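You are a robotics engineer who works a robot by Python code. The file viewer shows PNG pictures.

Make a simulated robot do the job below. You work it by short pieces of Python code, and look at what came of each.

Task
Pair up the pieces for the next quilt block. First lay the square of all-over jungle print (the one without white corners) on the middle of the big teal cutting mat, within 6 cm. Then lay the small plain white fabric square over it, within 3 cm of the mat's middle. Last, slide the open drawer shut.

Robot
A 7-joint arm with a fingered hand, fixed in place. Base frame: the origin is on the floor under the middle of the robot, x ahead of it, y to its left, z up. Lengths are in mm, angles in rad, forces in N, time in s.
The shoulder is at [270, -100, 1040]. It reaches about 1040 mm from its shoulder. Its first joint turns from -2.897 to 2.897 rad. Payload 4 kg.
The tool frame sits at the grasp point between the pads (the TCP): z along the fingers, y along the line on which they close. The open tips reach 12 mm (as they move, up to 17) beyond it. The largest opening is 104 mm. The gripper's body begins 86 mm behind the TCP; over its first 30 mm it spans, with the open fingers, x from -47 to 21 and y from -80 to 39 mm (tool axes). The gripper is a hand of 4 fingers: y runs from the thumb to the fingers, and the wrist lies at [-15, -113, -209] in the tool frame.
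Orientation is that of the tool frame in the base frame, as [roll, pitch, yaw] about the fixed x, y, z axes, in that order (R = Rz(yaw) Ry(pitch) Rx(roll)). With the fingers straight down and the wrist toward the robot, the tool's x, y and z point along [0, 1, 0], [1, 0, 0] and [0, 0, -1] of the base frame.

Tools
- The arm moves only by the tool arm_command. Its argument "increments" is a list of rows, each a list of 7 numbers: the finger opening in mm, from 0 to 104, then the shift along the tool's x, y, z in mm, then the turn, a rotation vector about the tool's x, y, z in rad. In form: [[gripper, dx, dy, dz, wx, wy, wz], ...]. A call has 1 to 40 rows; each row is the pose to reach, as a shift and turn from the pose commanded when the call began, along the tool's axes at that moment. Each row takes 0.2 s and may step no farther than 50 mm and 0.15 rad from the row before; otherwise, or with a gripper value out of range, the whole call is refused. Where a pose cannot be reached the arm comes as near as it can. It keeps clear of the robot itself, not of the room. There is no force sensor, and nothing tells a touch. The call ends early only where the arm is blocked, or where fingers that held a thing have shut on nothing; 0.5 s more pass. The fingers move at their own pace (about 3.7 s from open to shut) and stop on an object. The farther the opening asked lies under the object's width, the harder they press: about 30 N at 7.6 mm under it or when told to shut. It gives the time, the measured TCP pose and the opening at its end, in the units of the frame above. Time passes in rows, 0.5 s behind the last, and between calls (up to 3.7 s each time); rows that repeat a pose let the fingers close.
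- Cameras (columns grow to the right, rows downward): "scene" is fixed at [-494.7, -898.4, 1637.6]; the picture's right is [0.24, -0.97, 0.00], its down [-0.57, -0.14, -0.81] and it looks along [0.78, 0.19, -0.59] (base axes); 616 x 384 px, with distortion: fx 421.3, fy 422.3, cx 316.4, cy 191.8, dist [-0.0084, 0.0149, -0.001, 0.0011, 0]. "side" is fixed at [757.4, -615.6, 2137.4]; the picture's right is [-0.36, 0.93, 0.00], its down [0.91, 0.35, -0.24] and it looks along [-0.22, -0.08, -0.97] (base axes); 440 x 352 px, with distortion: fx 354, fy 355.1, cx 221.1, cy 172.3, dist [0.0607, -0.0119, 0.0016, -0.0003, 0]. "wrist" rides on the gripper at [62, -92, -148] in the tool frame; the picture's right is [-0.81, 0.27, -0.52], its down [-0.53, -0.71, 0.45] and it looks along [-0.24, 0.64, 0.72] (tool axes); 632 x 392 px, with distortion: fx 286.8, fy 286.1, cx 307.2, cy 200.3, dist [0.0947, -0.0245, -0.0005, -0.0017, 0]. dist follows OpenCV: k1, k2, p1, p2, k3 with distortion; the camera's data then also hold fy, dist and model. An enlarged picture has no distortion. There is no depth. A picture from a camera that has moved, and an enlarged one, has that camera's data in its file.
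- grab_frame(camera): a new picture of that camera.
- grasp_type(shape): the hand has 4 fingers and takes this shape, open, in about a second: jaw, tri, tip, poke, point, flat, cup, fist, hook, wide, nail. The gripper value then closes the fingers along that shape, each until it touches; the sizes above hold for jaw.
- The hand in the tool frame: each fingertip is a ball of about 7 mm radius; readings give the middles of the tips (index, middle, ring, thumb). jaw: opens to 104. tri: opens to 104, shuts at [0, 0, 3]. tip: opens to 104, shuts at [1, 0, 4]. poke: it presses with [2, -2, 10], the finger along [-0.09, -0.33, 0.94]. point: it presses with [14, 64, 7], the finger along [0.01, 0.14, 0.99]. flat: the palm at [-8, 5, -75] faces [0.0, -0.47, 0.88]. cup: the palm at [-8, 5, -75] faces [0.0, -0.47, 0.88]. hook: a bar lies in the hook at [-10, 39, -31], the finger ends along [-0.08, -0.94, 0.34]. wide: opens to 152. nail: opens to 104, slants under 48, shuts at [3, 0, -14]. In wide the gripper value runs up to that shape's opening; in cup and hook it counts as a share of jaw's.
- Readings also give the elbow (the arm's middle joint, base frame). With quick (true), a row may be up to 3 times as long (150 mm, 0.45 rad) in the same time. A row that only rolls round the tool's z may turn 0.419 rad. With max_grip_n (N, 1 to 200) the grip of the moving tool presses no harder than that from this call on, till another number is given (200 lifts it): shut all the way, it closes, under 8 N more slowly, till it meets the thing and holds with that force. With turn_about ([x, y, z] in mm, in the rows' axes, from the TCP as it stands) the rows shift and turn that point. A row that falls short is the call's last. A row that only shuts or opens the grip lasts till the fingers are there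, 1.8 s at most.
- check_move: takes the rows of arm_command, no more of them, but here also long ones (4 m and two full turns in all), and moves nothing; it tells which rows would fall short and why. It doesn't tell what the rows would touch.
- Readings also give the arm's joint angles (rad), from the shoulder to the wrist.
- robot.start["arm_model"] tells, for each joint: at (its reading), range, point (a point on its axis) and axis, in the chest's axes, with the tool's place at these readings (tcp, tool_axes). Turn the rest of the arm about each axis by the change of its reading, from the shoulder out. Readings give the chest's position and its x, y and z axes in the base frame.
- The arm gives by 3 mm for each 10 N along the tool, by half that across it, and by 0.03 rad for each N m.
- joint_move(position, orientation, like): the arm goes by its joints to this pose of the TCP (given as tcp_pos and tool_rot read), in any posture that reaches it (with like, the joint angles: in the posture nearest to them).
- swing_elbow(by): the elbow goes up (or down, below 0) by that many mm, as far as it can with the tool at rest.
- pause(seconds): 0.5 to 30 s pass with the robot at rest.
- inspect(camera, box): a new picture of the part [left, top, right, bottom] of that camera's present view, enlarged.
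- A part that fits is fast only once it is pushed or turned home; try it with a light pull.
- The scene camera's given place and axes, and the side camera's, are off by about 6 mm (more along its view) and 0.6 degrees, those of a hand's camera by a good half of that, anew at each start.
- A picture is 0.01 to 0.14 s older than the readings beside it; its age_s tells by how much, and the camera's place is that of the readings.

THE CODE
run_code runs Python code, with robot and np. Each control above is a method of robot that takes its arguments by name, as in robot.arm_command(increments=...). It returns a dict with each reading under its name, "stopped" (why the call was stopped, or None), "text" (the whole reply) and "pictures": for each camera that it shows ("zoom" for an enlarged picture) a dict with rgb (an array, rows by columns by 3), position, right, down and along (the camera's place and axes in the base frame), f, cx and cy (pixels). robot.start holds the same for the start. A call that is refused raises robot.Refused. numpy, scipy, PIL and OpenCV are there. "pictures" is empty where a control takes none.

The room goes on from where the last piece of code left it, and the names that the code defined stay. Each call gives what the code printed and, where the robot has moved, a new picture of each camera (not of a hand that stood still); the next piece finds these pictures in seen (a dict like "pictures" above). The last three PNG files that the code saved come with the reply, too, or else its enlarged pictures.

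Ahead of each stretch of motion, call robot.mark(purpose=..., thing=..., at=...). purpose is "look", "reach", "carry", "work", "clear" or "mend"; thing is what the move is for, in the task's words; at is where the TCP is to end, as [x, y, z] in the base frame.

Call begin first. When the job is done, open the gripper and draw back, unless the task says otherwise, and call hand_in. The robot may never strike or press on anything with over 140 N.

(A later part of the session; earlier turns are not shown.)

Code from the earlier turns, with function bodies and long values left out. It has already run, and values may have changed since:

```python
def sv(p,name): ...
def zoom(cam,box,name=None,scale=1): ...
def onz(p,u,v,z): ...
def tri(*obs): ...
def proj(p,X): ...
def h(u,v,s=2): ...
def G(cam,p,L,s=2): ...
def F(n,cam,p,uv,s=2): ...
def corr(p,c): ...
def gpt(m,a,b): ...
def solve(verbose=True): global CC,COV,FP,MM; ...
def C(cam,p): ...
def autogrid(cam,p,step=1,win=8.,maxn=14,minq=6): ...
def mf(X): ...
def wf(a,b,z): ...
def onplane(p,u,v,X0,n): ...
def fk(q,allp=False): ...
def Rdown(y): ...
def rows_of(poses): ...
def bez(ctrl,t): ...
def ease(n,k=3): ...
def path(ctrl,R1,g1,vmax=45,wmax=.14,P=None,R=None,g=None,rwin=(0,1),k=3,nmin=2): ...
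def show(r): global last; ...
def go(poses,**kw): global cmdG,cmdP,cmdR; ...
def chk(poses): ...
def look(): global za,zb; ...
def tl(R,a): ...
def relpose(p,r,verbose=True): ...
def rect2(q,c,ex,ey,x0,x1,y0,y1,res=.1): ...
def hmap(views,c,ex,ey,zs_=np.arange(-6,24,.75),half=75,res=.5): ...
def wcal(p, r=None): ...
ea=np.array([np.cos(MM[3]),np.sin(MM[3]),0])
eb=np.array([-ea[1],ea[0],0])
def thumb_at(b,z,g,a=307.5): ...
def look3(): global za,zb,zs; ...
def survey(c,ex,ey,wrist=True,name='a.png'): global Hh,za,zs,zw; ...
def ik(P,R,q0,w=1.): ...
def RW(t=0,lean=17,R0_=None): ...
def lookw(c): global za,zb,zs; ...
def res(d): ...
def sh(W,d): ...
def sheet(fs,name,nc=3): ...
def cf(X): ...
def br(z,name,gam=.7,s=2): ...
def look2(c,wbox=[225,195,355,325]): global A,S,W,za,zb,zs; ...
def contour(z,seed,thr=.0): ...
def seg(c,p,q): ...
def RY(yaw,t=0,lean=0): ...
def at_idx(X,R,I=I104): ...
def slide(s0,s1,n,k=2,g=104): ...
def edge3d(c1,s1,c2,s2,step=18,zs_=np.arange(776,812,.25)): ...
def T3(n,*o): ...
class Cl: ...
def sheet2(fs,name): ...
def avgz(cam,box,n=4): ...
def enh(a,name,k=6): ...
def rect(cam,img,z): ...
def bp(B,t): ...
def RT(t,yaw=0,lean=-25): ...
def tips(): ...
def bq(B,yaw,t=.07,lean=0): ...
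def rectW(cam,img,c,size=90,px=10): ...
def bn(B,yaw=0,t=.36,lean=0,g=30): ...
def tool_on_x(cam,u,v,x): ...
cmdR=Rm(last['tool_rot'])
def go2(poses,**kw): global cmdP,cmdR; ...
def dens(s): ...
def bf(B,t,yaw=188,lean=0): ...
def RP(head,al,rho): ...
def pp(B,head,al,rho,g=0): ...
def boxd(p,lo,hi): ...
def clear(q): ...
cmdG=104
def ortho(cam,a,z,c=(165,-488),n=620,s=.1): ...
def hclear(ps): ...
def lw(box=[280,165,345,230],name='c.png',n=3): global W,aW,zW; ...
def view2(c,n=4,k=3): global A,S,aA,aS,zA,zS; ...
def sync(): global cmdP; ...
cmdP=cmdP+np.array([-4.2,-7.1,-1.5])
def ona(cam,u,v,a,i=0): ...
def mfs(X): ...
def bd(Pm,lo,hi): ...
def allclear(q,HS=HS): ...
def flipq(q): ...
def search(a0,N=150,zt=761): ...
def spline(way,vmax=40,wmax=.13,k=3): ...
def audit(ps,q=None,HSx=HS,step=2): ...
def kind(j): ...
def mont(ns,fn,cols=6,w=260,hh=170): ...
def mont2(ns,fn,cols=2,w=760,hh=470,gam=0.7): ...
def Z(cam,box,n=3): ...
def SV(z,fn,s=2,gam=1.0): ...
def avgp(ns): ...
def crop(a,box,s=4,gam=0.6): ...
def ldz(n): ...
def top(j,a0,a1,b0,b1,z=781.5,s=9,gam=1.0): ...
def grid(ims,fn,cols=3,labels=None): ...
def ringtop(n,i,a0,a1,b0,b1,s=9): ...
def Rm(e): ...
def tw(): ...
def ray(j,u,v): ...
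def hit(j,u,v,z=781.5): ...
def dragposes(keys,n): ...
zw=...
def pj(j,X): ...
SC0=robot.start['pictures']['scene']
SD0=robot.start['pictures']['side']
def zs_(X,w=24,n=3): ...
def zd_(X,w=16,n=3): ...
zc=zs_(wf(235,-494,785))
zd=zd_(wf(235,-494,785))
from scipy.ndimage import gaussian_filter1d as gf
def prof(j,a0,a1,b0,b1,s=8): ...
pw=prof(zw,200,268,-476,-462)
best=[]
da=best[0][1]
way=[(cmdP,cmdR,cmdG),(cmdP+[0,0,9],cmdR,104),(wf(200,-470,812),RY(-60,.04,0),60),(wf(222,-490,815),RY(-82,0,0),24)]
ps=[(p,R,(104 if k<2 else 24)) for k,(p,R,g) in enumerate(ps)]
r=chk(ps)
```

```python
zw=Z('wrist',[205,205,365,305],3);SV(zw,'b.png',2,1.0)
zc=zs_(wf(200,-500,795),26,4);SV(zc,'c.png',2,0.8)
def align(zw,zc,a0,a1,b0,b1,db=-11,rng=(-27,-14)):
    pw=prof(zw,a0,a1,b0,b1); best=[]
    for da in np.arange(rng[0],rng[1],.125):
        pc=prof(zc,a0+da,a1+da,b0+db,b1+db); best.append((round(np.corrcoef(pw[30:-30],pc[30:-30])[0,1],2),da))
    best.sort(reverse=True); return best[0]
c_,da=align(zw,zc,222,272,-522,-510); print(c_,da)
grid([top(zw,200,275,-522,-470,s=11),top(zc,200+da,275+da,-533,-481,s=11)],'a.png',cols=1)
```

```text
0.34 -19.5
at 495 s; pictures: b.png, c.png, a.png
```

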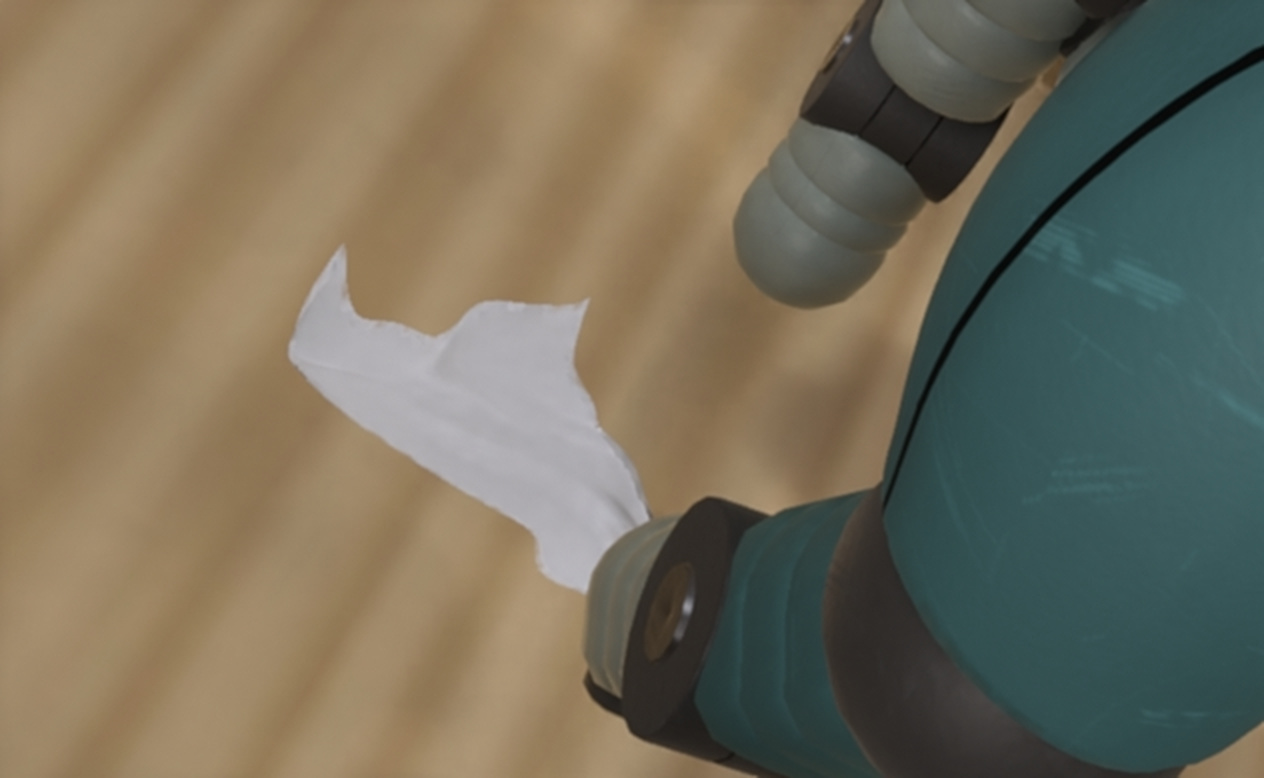

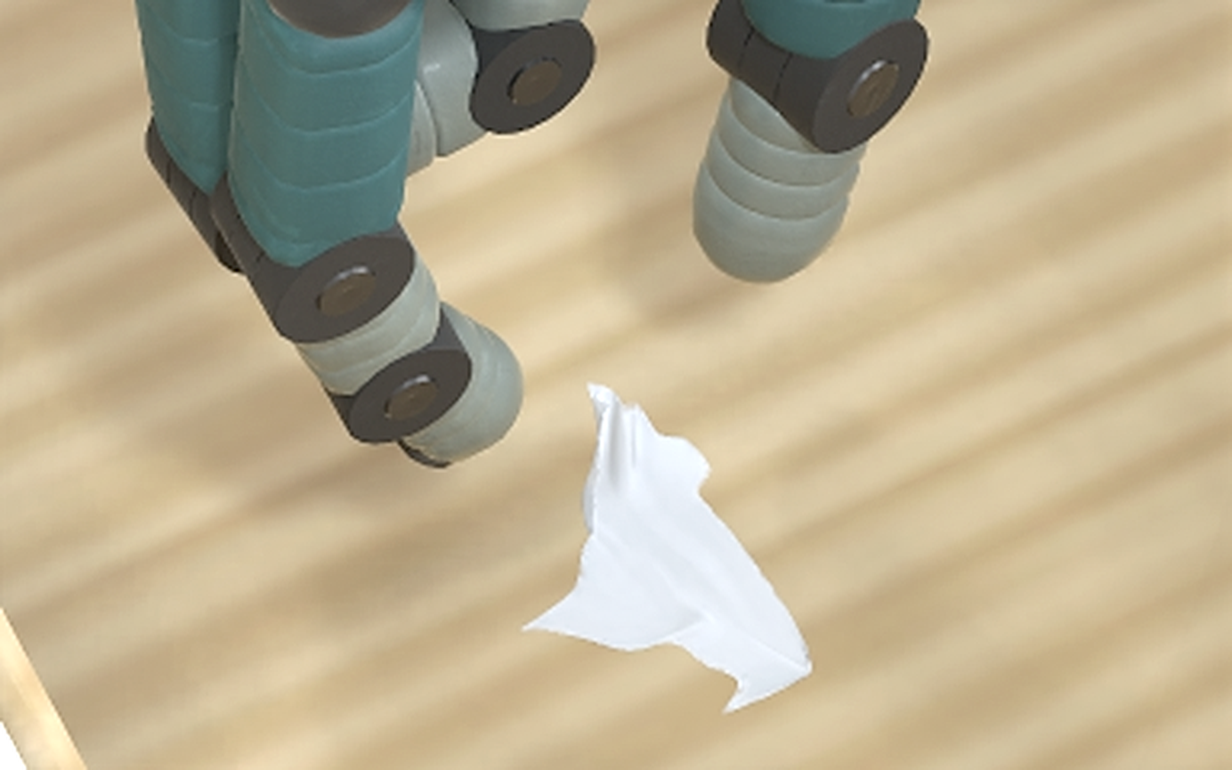

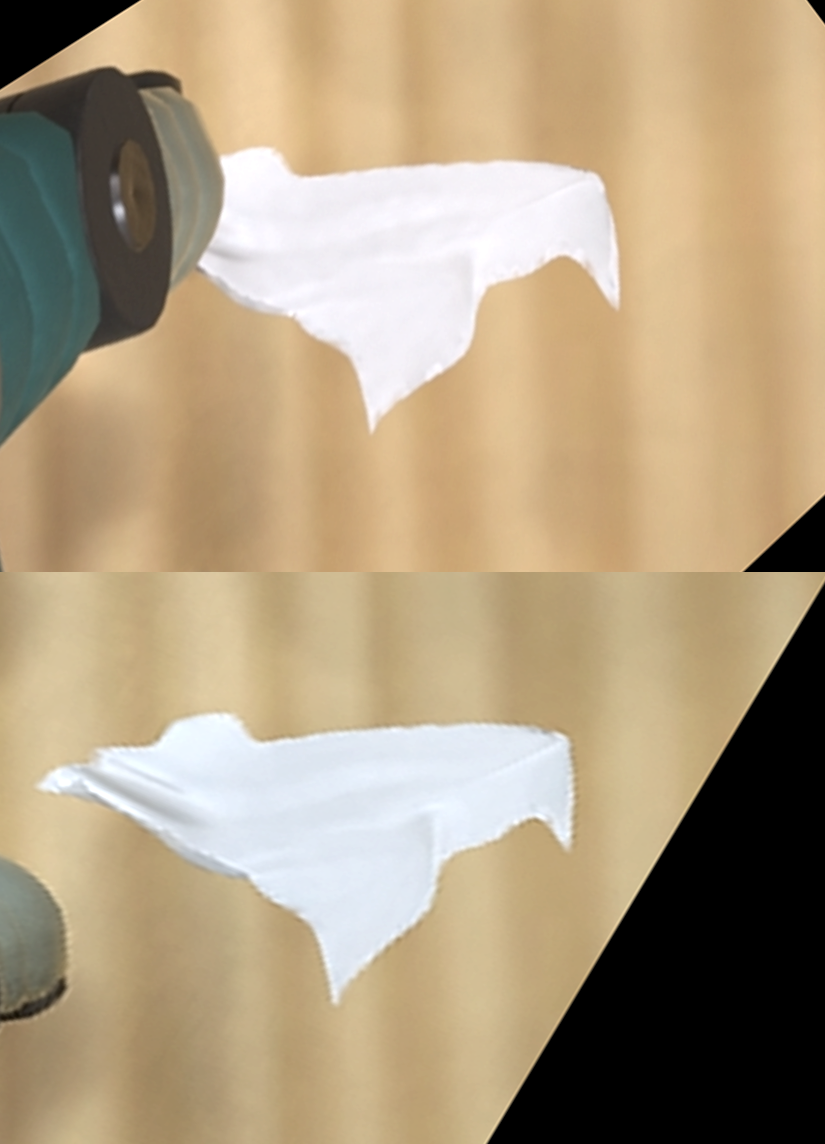

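```python
def toolhit(j,u,v,x,off=np.zeros(3)):
    R=Rm(last['tool_rot']);P=np.array(last['tcp_pos']); o,d=ray(j,u,v); o=R.T@(o+off-P); d=R.T@d
    return o+d*(x-o[0])/d[0]
OFF=20.0*np.array([ea[0],ea[1],0])+10.5*np.array([eb[0],eb[1],0])
for n,(u,v,x) in dict(iPIP=(346,287,11),iDIP=(410,397,9),iBall=(458,398,0),tIP=(872,88,10),tBall=(768,208,-.5)).items(): print('scene',n,np.round(toolhit(zc,u/2,v/2,x,OFF),1))
for n,(u,v,x) in dict(iDIP=(836,52,9),iBall=(809,233,0),tIP=(668,610,10),tnail=(586,678,4.5)).items(): print('wrist',n,np.round(toolhit(zw,u/2,v/2,x),1))
```

```text
scene iPIP [ 11.   35.6 -36.8]
scene iDIP [  9.   29.9 -13.8]
scene iBall [ 0.  20.7  1.5]
scene tIP [ 10.  -27.1 -21.5]
scene tBall [ -0.5 -18.4   0.4]
wrist iDIP [ 9.  26.8 -9. ]
wrist iBall [ 0.  20.1  5.8]
wrist tIP [ 10.  -28.8 -17.4]
wrist tnail [  4.5 -24.7   8. ]
at 495 s; pictures: none, as the robot has not moved
```

```python
RP1=RY(-100,0,0)
way=[(cmdP,cmdR,cmdG),(wf(233,-495,806),RY(-97,0,0),14),(wf(236,-496.5,797),RP1,14)]
ps=spline(way,vmax=8); ps=[(p,R,14) for p,R,g in ps]
robot.mark(purpose='reach',thing='small plain white fabric square',at=[float(x) for x in wf(236,-496.5,791)])
go(ps,max_grip_n=20); print(np.round(tw(),1))
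def lk(c=None,w=15,wb=[250,222,346,282],n=3):
    global zw,zc
    c=np.array(last['tcp_pos']) if c is None else c
    zw=Z('wrist',wb,n);SV(zw,'b.png',2,0.8)
    zc=zs_(c-OFF-[0,0,6],w,n);SV(zc,'c.png',2,0.8)
lk(w=20,wb=[240,215,360,290])
```

```text
time_s: 496.4
tcp_pos: [122.6, -606.7, 798.3]
tool_rot: [-3.138, -0.012, -2.541]
finger_gap: 14.1
shape: tip
fingertips: [[-0.3, 13.4, 4.4], [-9.2, -4.3, -46.4], [-25.2, -8.0, -54.6], [0.3, -14.7, 2.9]]
joint angles: [-0.778, -1.196, -2.061, 1.689, 1.991, -1.709, 0.101]
elbow: [10.1, -406.5, 1180.0]
joints allow a turn about the tool's z of: [3.491, -6.283]
chest position: [271.1, -2.3, 1038.5]
chest axes: [[1.0, 0.0, -0.0009], [0.0, 1.0, 0.0024], [0.0009, -0.0024, 1.0]]
stopped None cmd [ 124.4 -606.7  797. ] err [-1.8 -0.   1.3] rot err [0.004 0.012 0.007]
tips world [[115.2, -595.5, 793.8], [133.0, -604.6, 844.6], [148.3, -598.5, 852.6], [130.6, -619.0, 795.5]]
[[ 234.6 -510.8  793.8]
 [ 228.4 -491.9  844.6]
 [ 213.3 -485.4  852.6]
 [ 240.3 -483.3  795.5]]
at 496 s; pictures: scene, wrist, side, b.png, c.png
```

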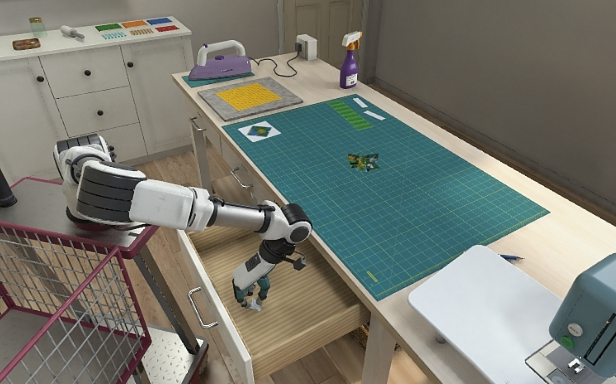

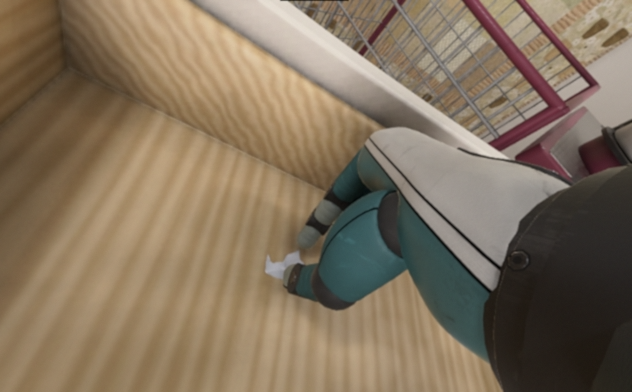

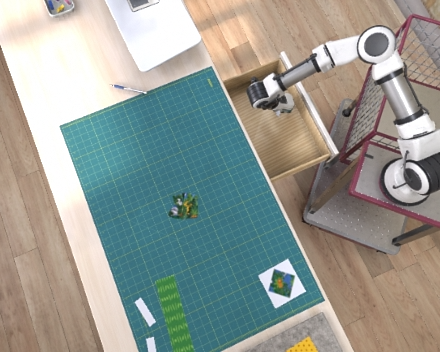

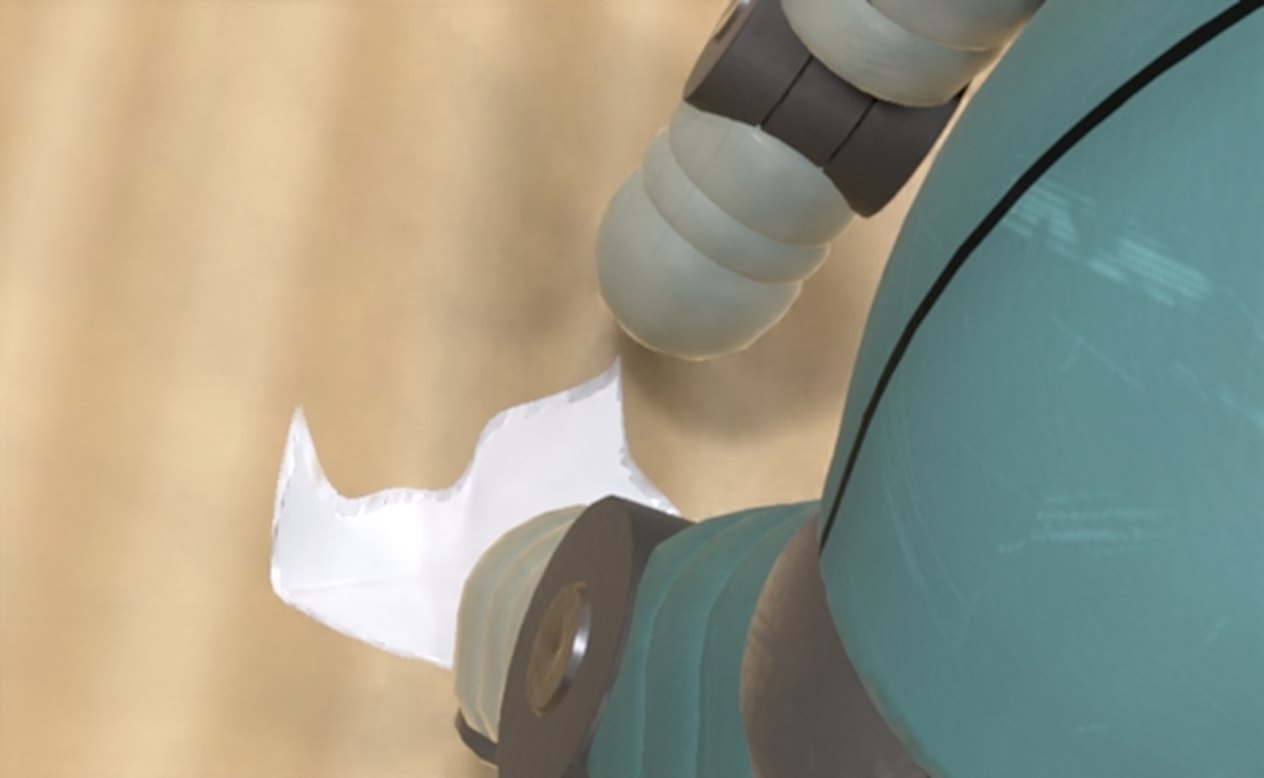

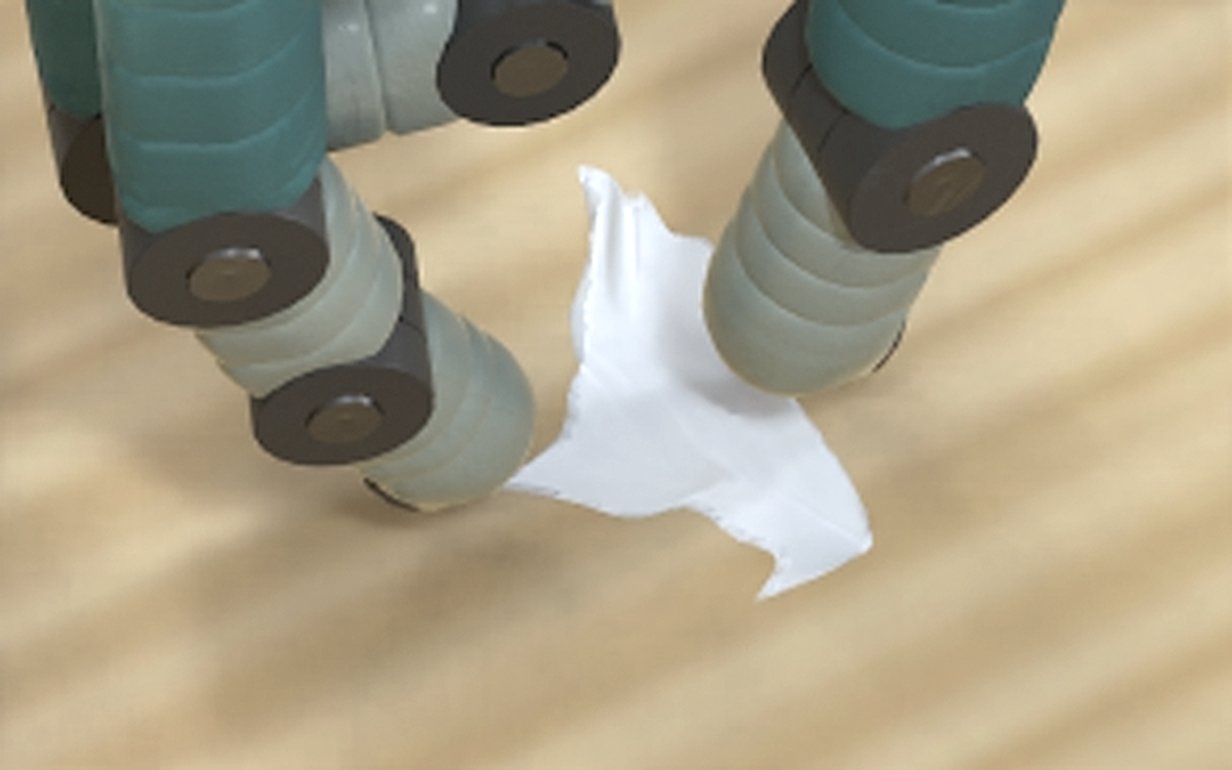

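```python
go([(wf(235.6,-496.5,793.5),RP1,14),(wf(235.4,-496.5,790.5),RP1,14)],max_grip_n=20); print(np.round(tw(),1))
lk(w=20,wb=[240,215,360,290])
```

```text
time_s: 497.1
tcp_pos: [122.1, -606.3, 795.1]
tool_rot: [-3.138, -0.012, -2.54]
finger_gap: 14.2
shape: tip
fingertips: [[-0.3, 13.4, 4.4], [-9.2, -4.3, -46.4], [-25.2, -8.0, -54.6], [0.3, -14.7, 2.9]]
joint angles: [-0.778, -1.201, -2.065, 1.691, 1.986, -1.705, 0.103]
elbow: [11.2, -407.5, 1174.3]
joints allow a turn about the tool's z of: [3.491, -6.283]
chest position: [271.1, -2.0, 1038.5]
chest axes: [[1.0, 0.0, -0.0009], [0.0, 1.0, 0.0021], [0.0009, -0.0021, 1.0]]
stopped None cmd [ 124.8 -606.2  790.5] err [-2.7 -0.1  4.6] rot err [0.004 0.012 0.006]
tips world [[114.7, -595.1, 790.6], [132.5, -604.2, 841.4], [147.8, -598.1, 849.4], [130.1, -618.6, 792.3]]
[[ 234.7 -511.5  790.6]
 [ 228.5 -492.5  841.4]
 [ 213.3 -486.   849.4]
 [ 240.3 -484.   792.3]]
at 497 s; pictures: scene, wrist, side, b.png, c.png
```

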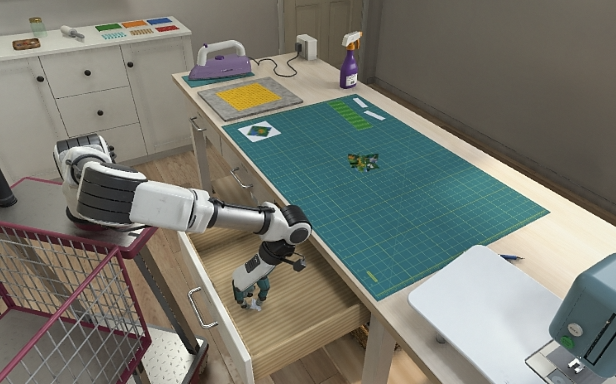

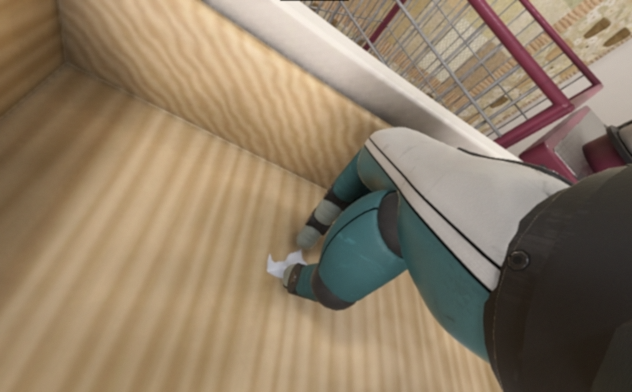

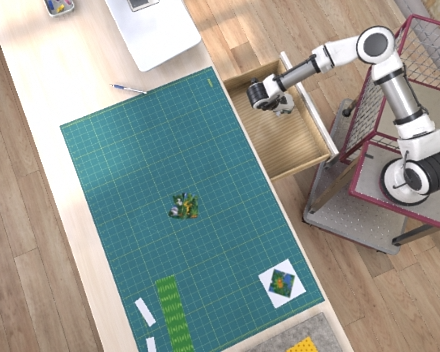

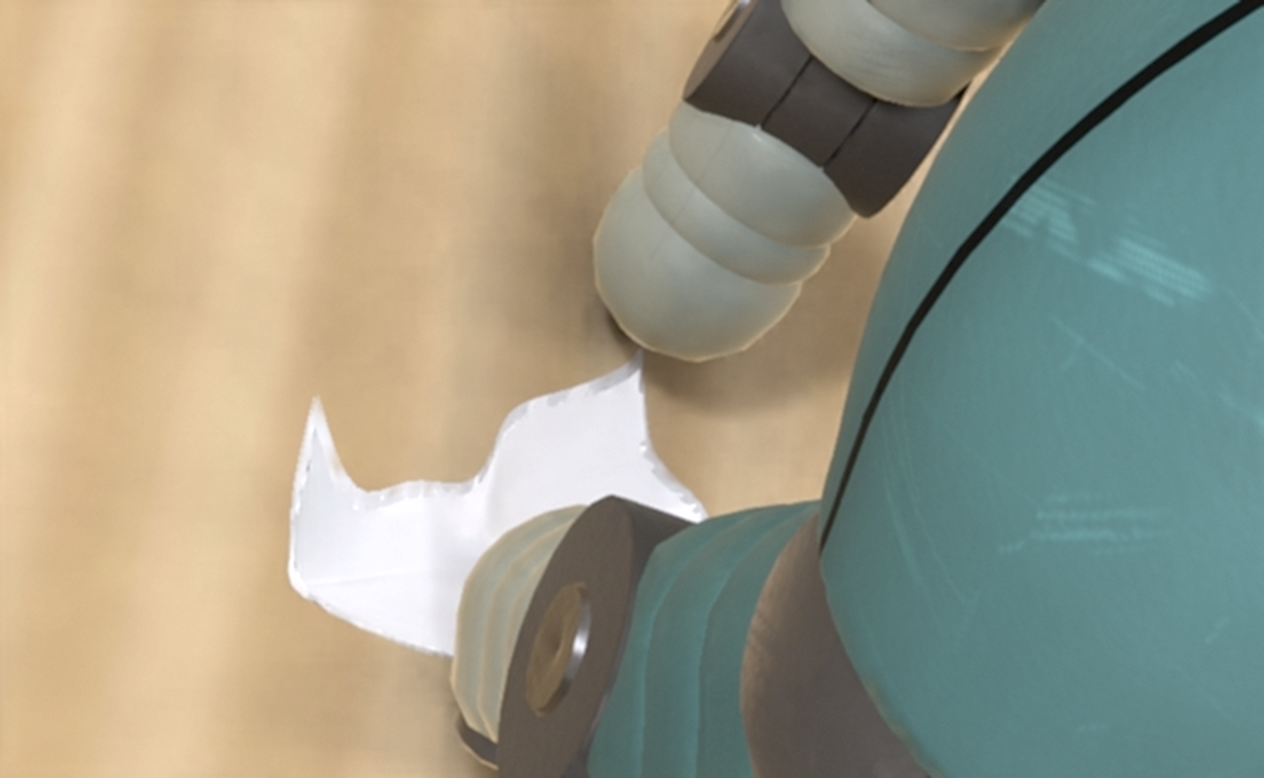

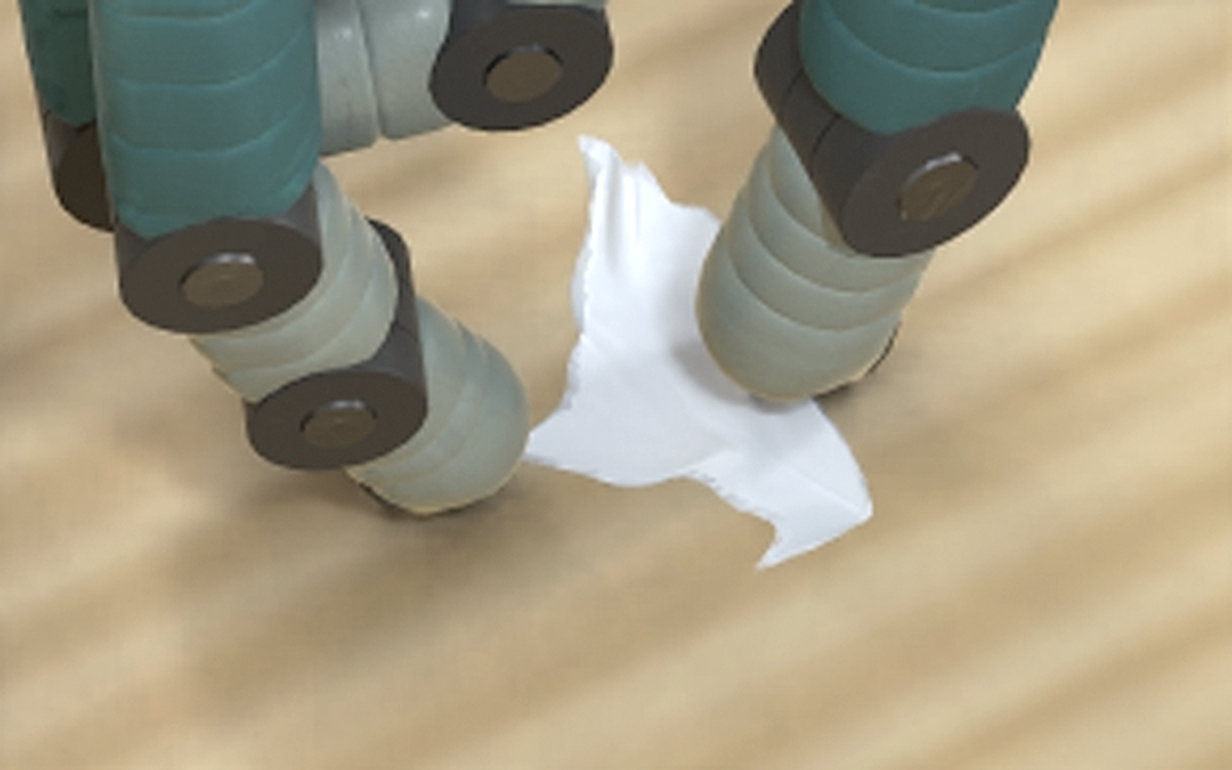

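```python
go([(cmdP,RP1,5)],max_grip_n=20); print(np.round(tw(),1))
CC=wf(237,-497,795)
lk(CC,w=20,wb=[240,215,360,290])
```

```text
time_s: 498.0
tcp_pos: [122.0, -606.0, 793.5]
tool_rot: [-3.14, -0.012, -2.54]
finger_gap: 5.8
shape: tip
fingertips: [[0.7, 8.2, 3.6], [-9.2, -4.3, -46.4], [-24.0, -6.9, -55.6], [0.6, -9.6, 2.6]]
joint angles: [-0.782, -1.203, -2.066, 1.688, 1.984, -1.705, 0.103]
elbow: [11.2, -407.5, 1174.3]
joints allow a turn about the tool's z of: [3.491, -6.283]
chest position: [271.0, -2.0, 1038.5]
chest axes: [[1.0, 0.0, -0.0009], [0.0, 1.0, 0.0021], [0.0009, -0.0021, 1.0]]
stopped None cmd [ 124.8 -606.2  790.5] err [-2.8  0.2  3. ] rot err [0.002 0.012 0.006]
tips world [[116.7, -599.7, 789.9], [132.4, -604.0, 839.8], [146.2, -597.7, 848.8], [126.9, -614.3, 790.9]]
[[ 236.5 -506.8  789.9]
 [ 228.4 -492.7  839.8]
 [ 214.2 -487.5  848.8]
 [ 239.6 -489.3  790.9]]
at 498 s; pictures: scene, wrist, side, b.png, c.png
```

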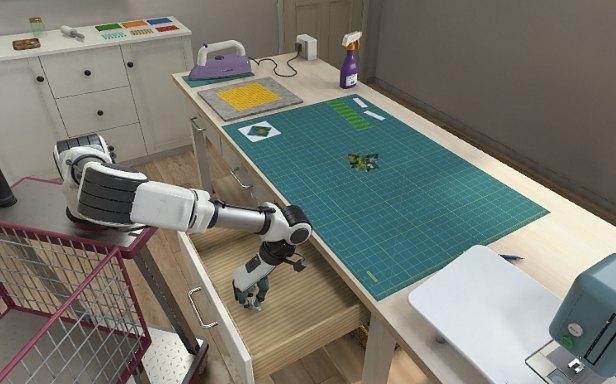

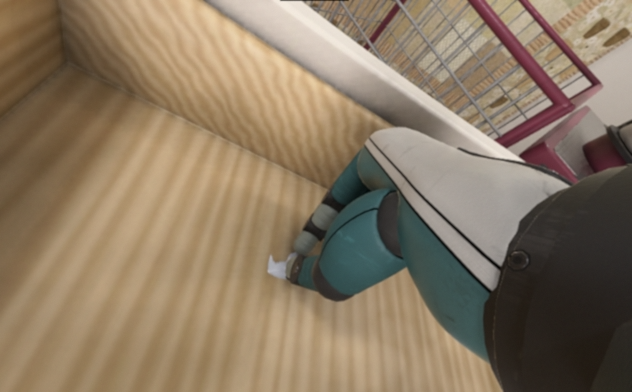

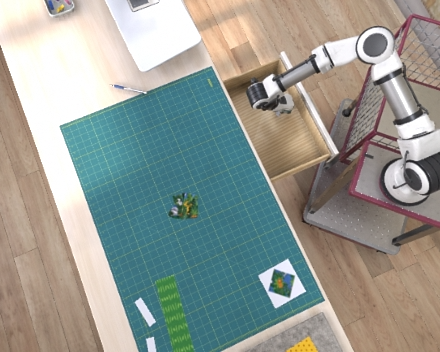

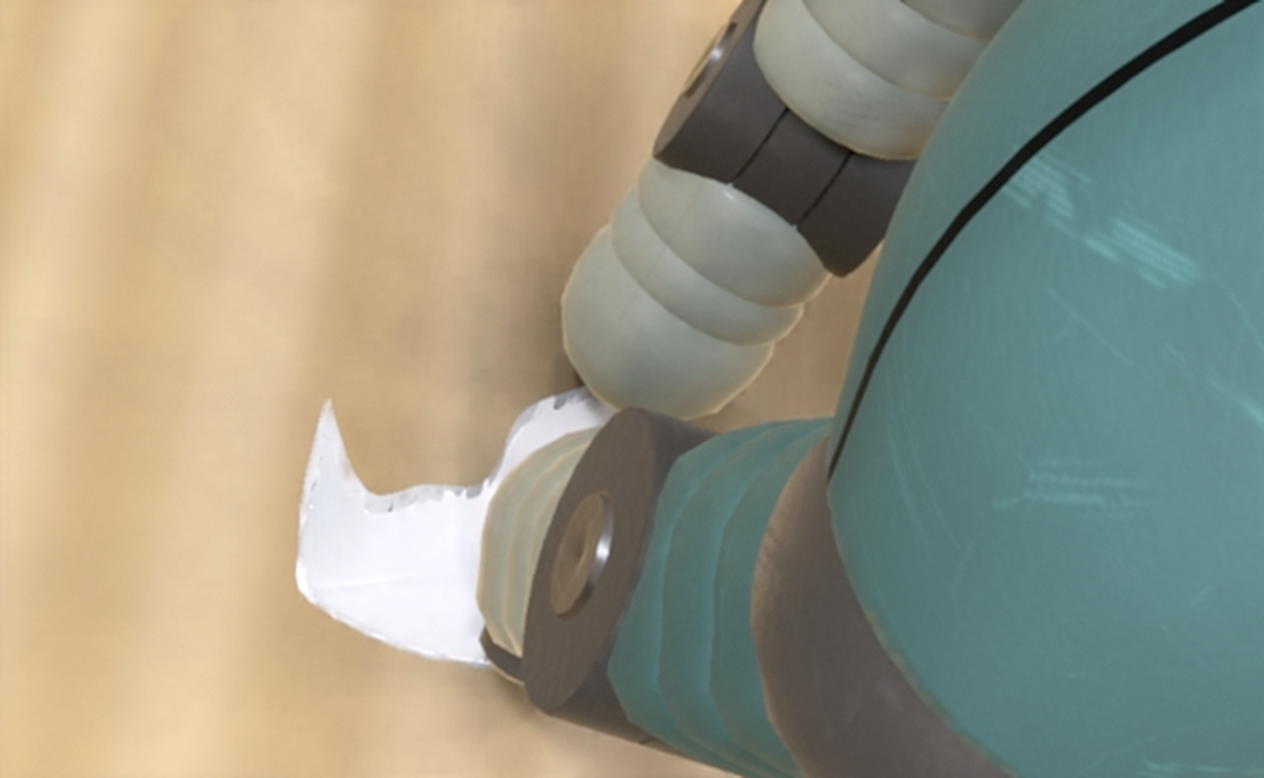

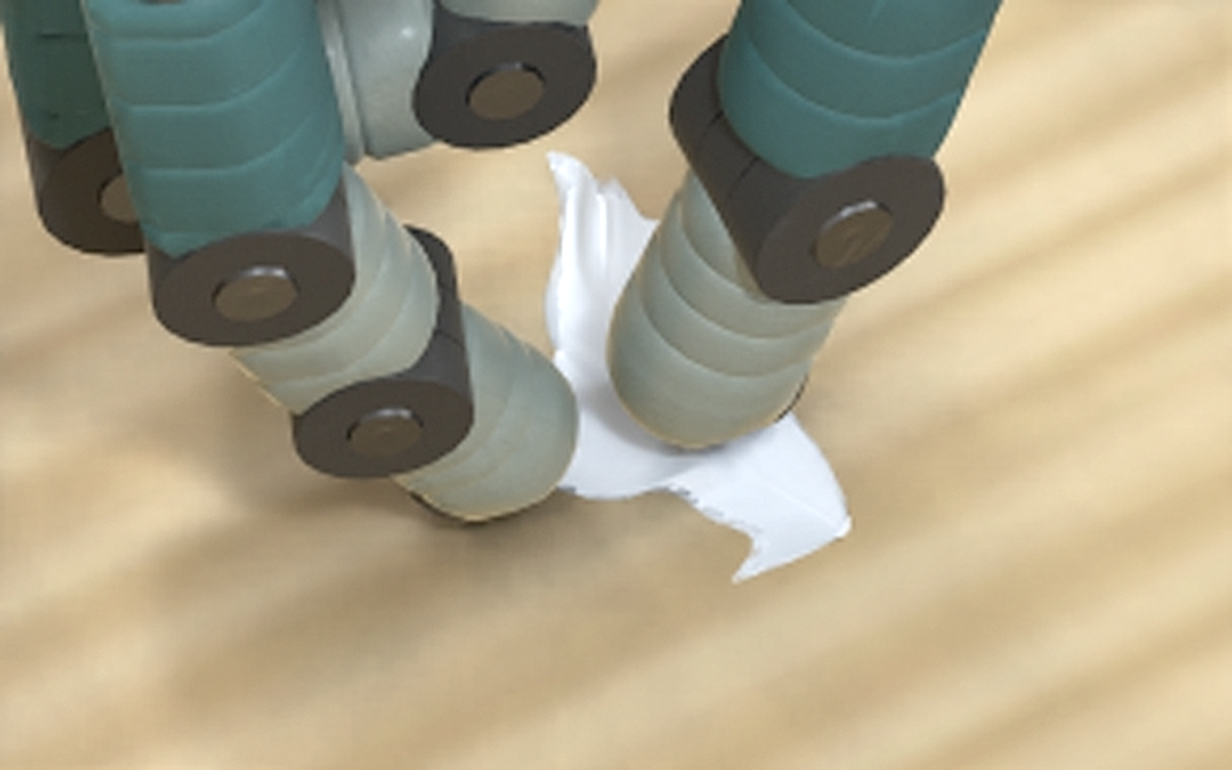

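```python
go([(cmdP,RP1,0)],max_grip_n=30); print(np.round(tw(),1))
lk(CC,w=20,wb=[240,215,360,290])
```

```text
time_s: 500.7
tcp_pos: [123.0, -605.8, 793.2]
tool_rot: [-3.136, -0.012, -2.54]
finger_gap: 0.0
shape: tip
fingertips: [[5.1, -4.6, 2.4], [-8.1, -3.7, -50.8], [-24.4, -6.4, -58.6], [-5.6, 2.1, -0.5]]
joint angles: [-0.78, -1.204, -2.066, 1.689, 1.983, -1.702, 0.105]
elbow: [9.3, -407.6, 1174.6]
joints allow a turn about the tool's z of: [3.491, -6.283]
chest position: [271.1, -2.2, 1038.5]
chest axes: [[1.0, 0.0, -0.0009], [0.0, 1.0, 0.0023], [0.0009, -0.0023, 1.0]]
stopped None cmd [ 124.8 -606.2  790.5] err [-1.8  0.4  2.7] rot err [0.006 0.012 0.006]
tips world [[121.4, -612.5, 790.9], [132.1, -603.7, 843.9], [147.1, -596.6, 851.5], [126.4, -600.9, 793.6]]
[[ 242.2 -494.5  790.9]
 [ 228.4 -493.2  843.9]
 [ 212.8 -487.6  851.5]
 [ 230.5 -499.1  793.6]]
at 501 s; pictures: scene, wrist, side, b.png, c.png
```

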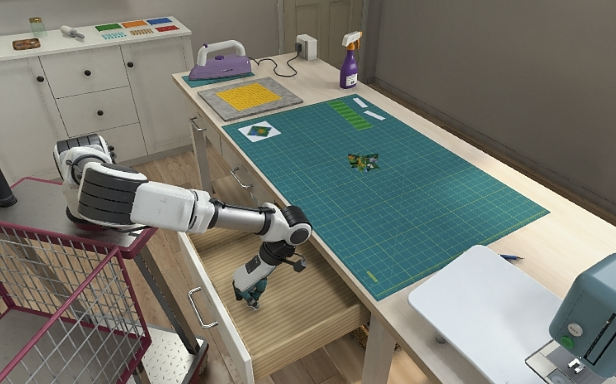

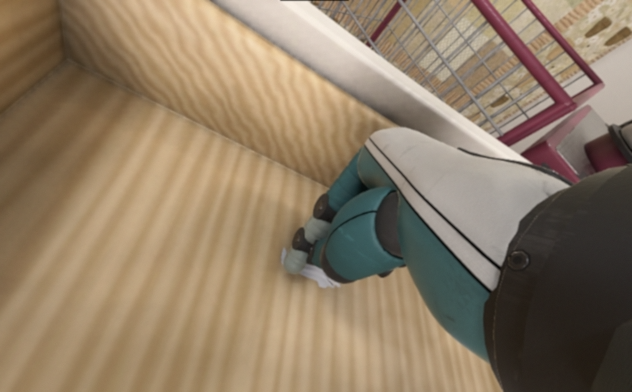

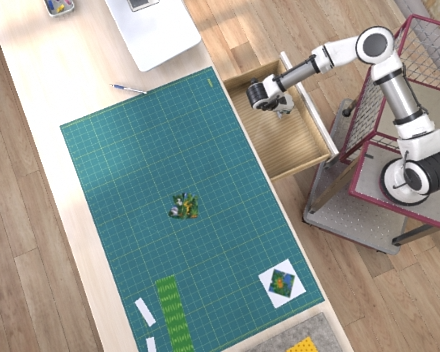

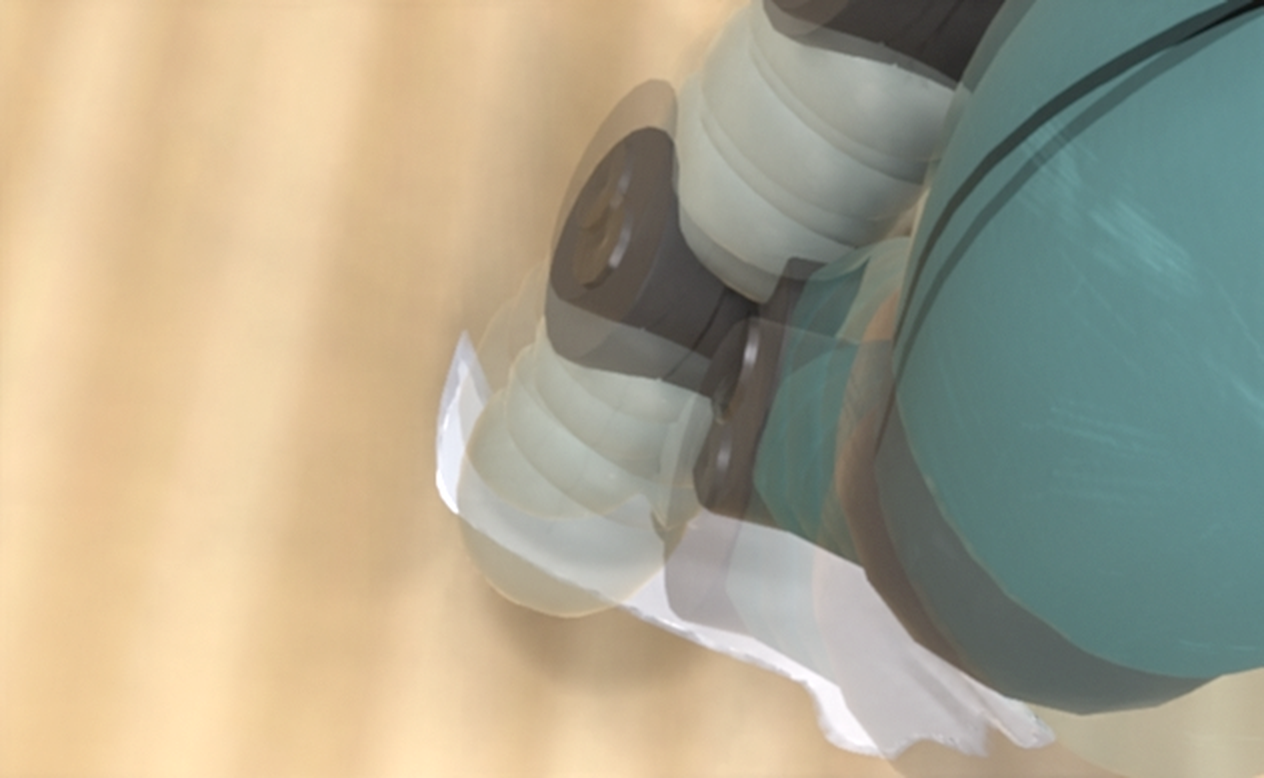

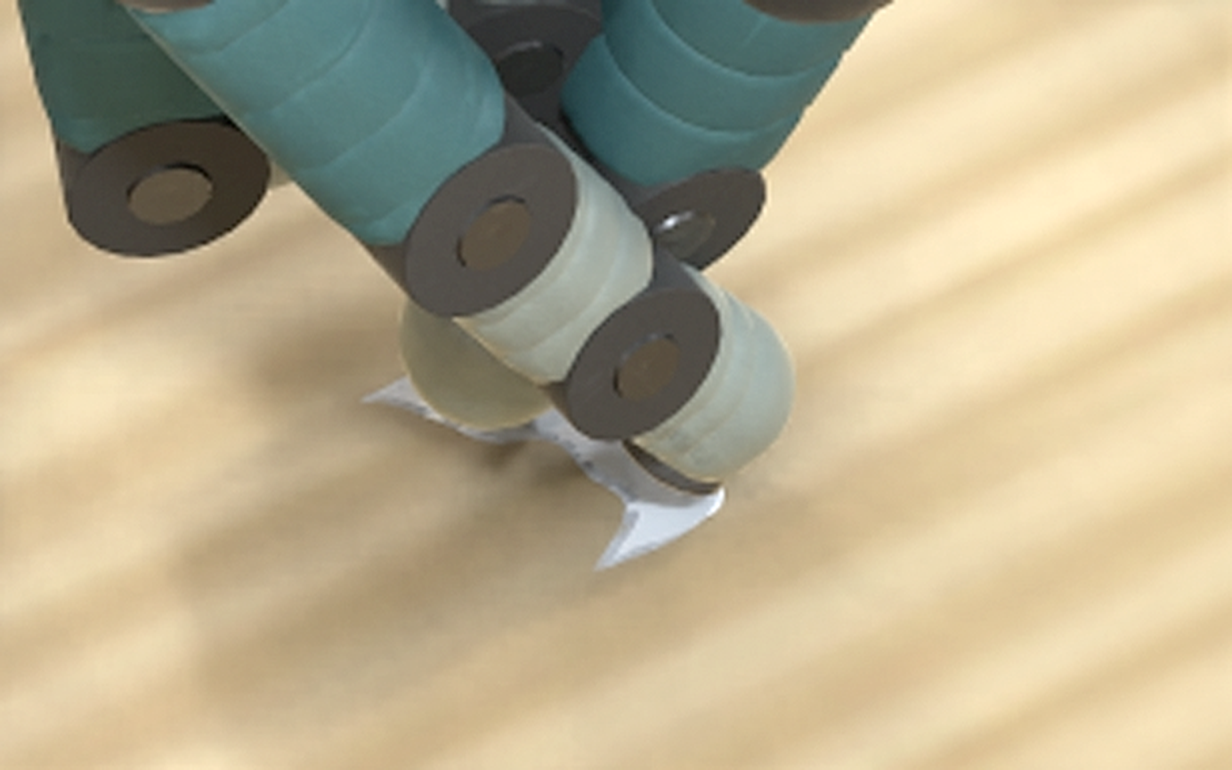

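```python
robot.mark(purpose='mend',thing='small plain white fabric square',at=[float(x) for x in wf(224,-497,803)])
way=[(cmdP,cmdR,0),(wf(235,-497,799),RY(-98,0,0),0),(wf(230,-497,805),RY(-60,0,0),38),(wf(224,-497,803),RY(-2,0,0),38)]
ps=spline(way,vmax=8,wmax=0.14); ps=[(p,R,38 if k>=1 else 0) for k,(p,R,g) in enumerate(ps)]
audit(ps,step=5); r=chk(ps)
if 'every row' in r['text']:
    go(ps,max_grip_n=20); print(np.round(tw(),1))
    CC=wf(226,-497,797)
    lk(CC,w=26,wb=[215,200,375,300])
```

```text
0 [ 235.3 -496.7  793.4] [-0.79 -1.21 -2.07  1.68  1.98 -1.71  0.09] 0.0 {'panel': 13, 'floor': 0, 'fwall': -1}
5 [ 230.9 -497.1  804.8] [-0.76 -1.14 -2.04  1.9   1.71 -1.64 -0.25] 0.0 {'panel': 17, 'floor': 11, 'fwall': 3}
10 [ 226.1 -497.   804.6] [-0.64 -1.06 -2.03  2.16  1.31 -1.4  -0.68] 0.0 {'panel': 20, 'floor': 11, 'fwall': 13}
14 [ 224. -497.  803.] [-0.54 -1.04 -2.04  2.26  1.09 -1.2  -0.93] 0.0 {'panel': 28, 'floor': 10, 'fwall': 19}
15 every row is in reach
fingertips at the last pose, as now bent (base frame): [[142.0, -593.0, 807.0], [127.0, -588.0, 857.0], [119.0, -574.0, 865.0], [122.0, -597.0, 807.0]]
time_s: 504.8
tcp_pos: [131.4, -597.5, 805.5]
tool_rot: [3.13, -0.006, -0.832]
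finger_gap: 36.2
shape: tip
fingertips: [[0.2, 26.3, 4.7], [-8.9, -4.2, -47.2], [-25.3, -7.4, -55.8], [0.6, -27.4, 3.6]]
joint angles: [-0.532, -1.031, -2.03, 2.276, 1.082, -1.211, -0.916]
elbow: [-32.3, -317.6, 1241.6]
joints allow a turn about the tool's z of: [5.236, -4.712]
chest position: [271.0, -1.8, 1038.5]
chest axes: [[1.0, 0.0, -0.0009], [0.0, 1.0, 0.002], [0.0009, -0.002, 1.0]]
stopped None cmd [ 132.5 -597.9  803. ] err [-1.1  0.4  2.5] rot err [-0.012  0.006  0.009]
tips world [[112.1, -615.4, 801.1], [128.7, -587.5, 852.6], [120.1, -573.1, 861.1], [152.0, -579.5, 801.6]]
[[ 250.9 -499.   801.1]
 [ 219.4 -507.   852.6]
 [ 215.4 -523.3  861.1]
 [ 197.2 -496.2  801.6]]
at 505 s; pictures: scene, wrist, side, b.png, c.png
```

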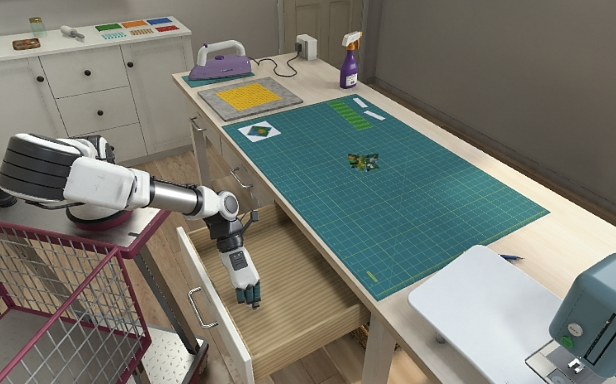

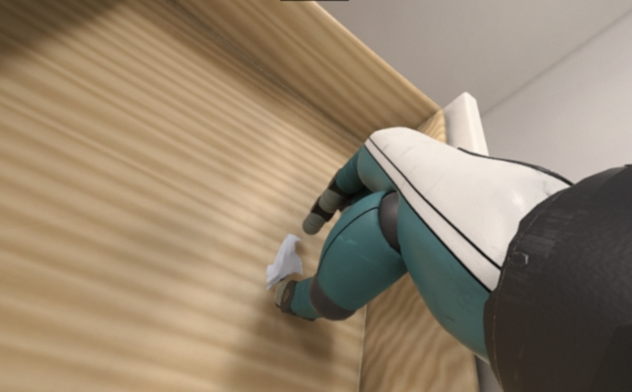

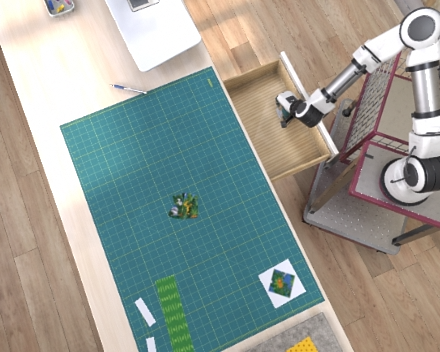

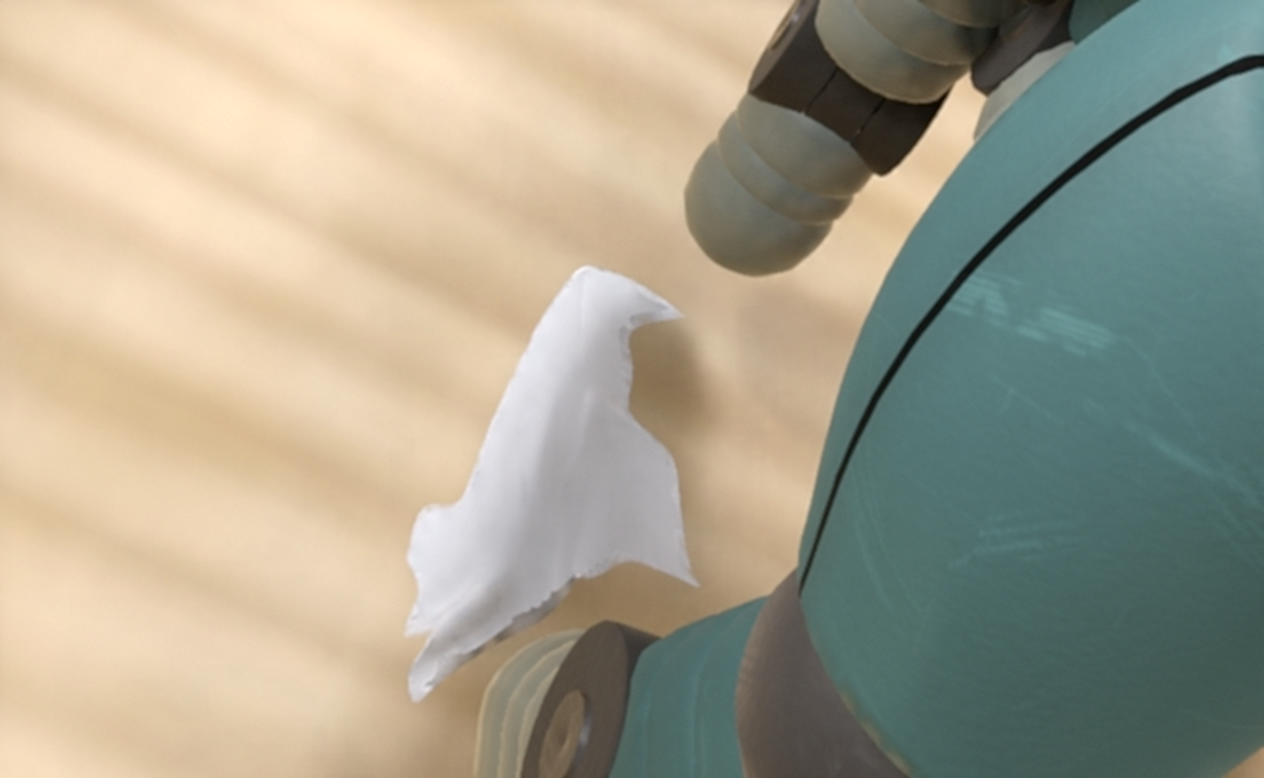

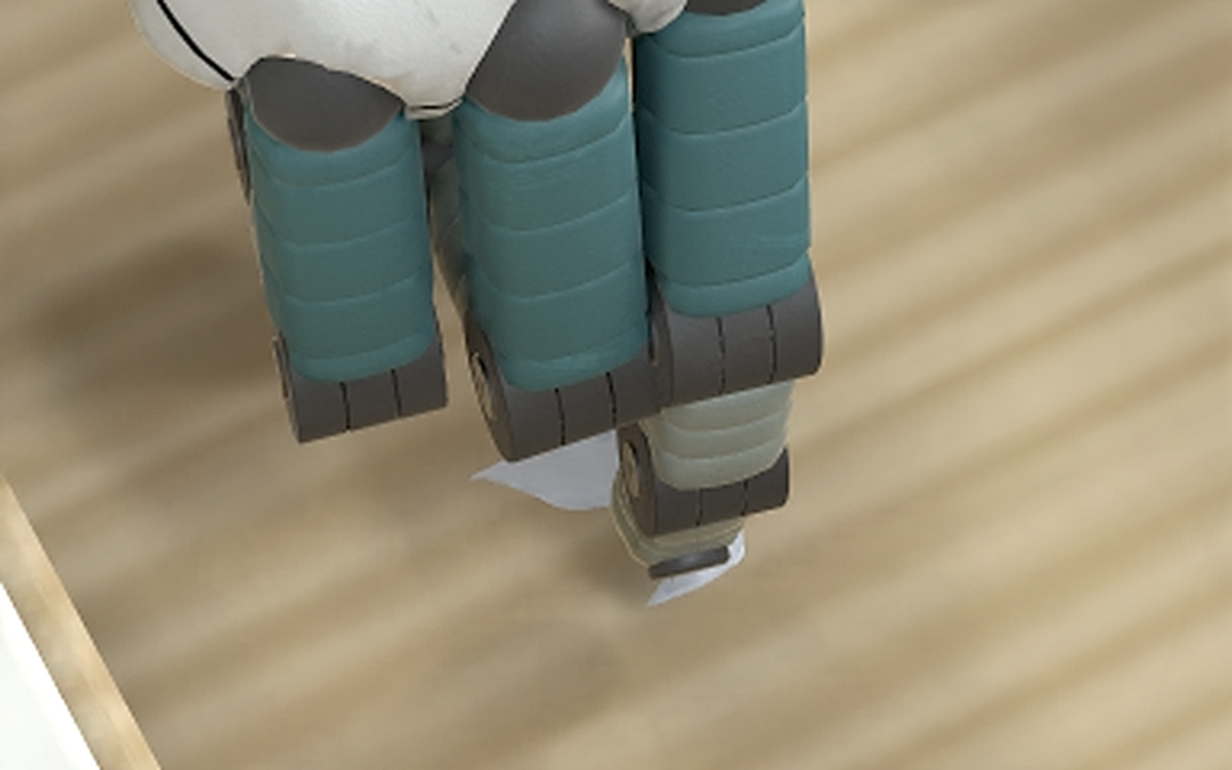

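```python
print('ball',hit(zw,759/2,201/2,801.1))
for n,(u,v,z_) in dict(apex=(585,268,782.8),hook=(683,317,784.7),tip=(416,700,783),tip2=(405,634,782),spike=(699,586,782),heel=(428,508,782)).items(): print(n,np.round(hit(zw,u/2,v/2,z_),1))
zd=zd_(wf(226,-497,790),14);SV(zd,'b.png',2)
top(zw,190,265,-525,-470,s=12).save('a.png')
```

```text
ball [ 248.  -498.2  801.1]
apex [ 244.9 -490.9  782.8]
hook [ 244.2 -501.1  784.7]
tip [ 200.6 -489.1  783. ]
tip2 [ 205.6 -486.7  782. ]
spike [ 221.7 -511.1  782. ]
heel [ 216.5 -484.8  782. ]
at 505 s; pictures: b.png, a.png
```

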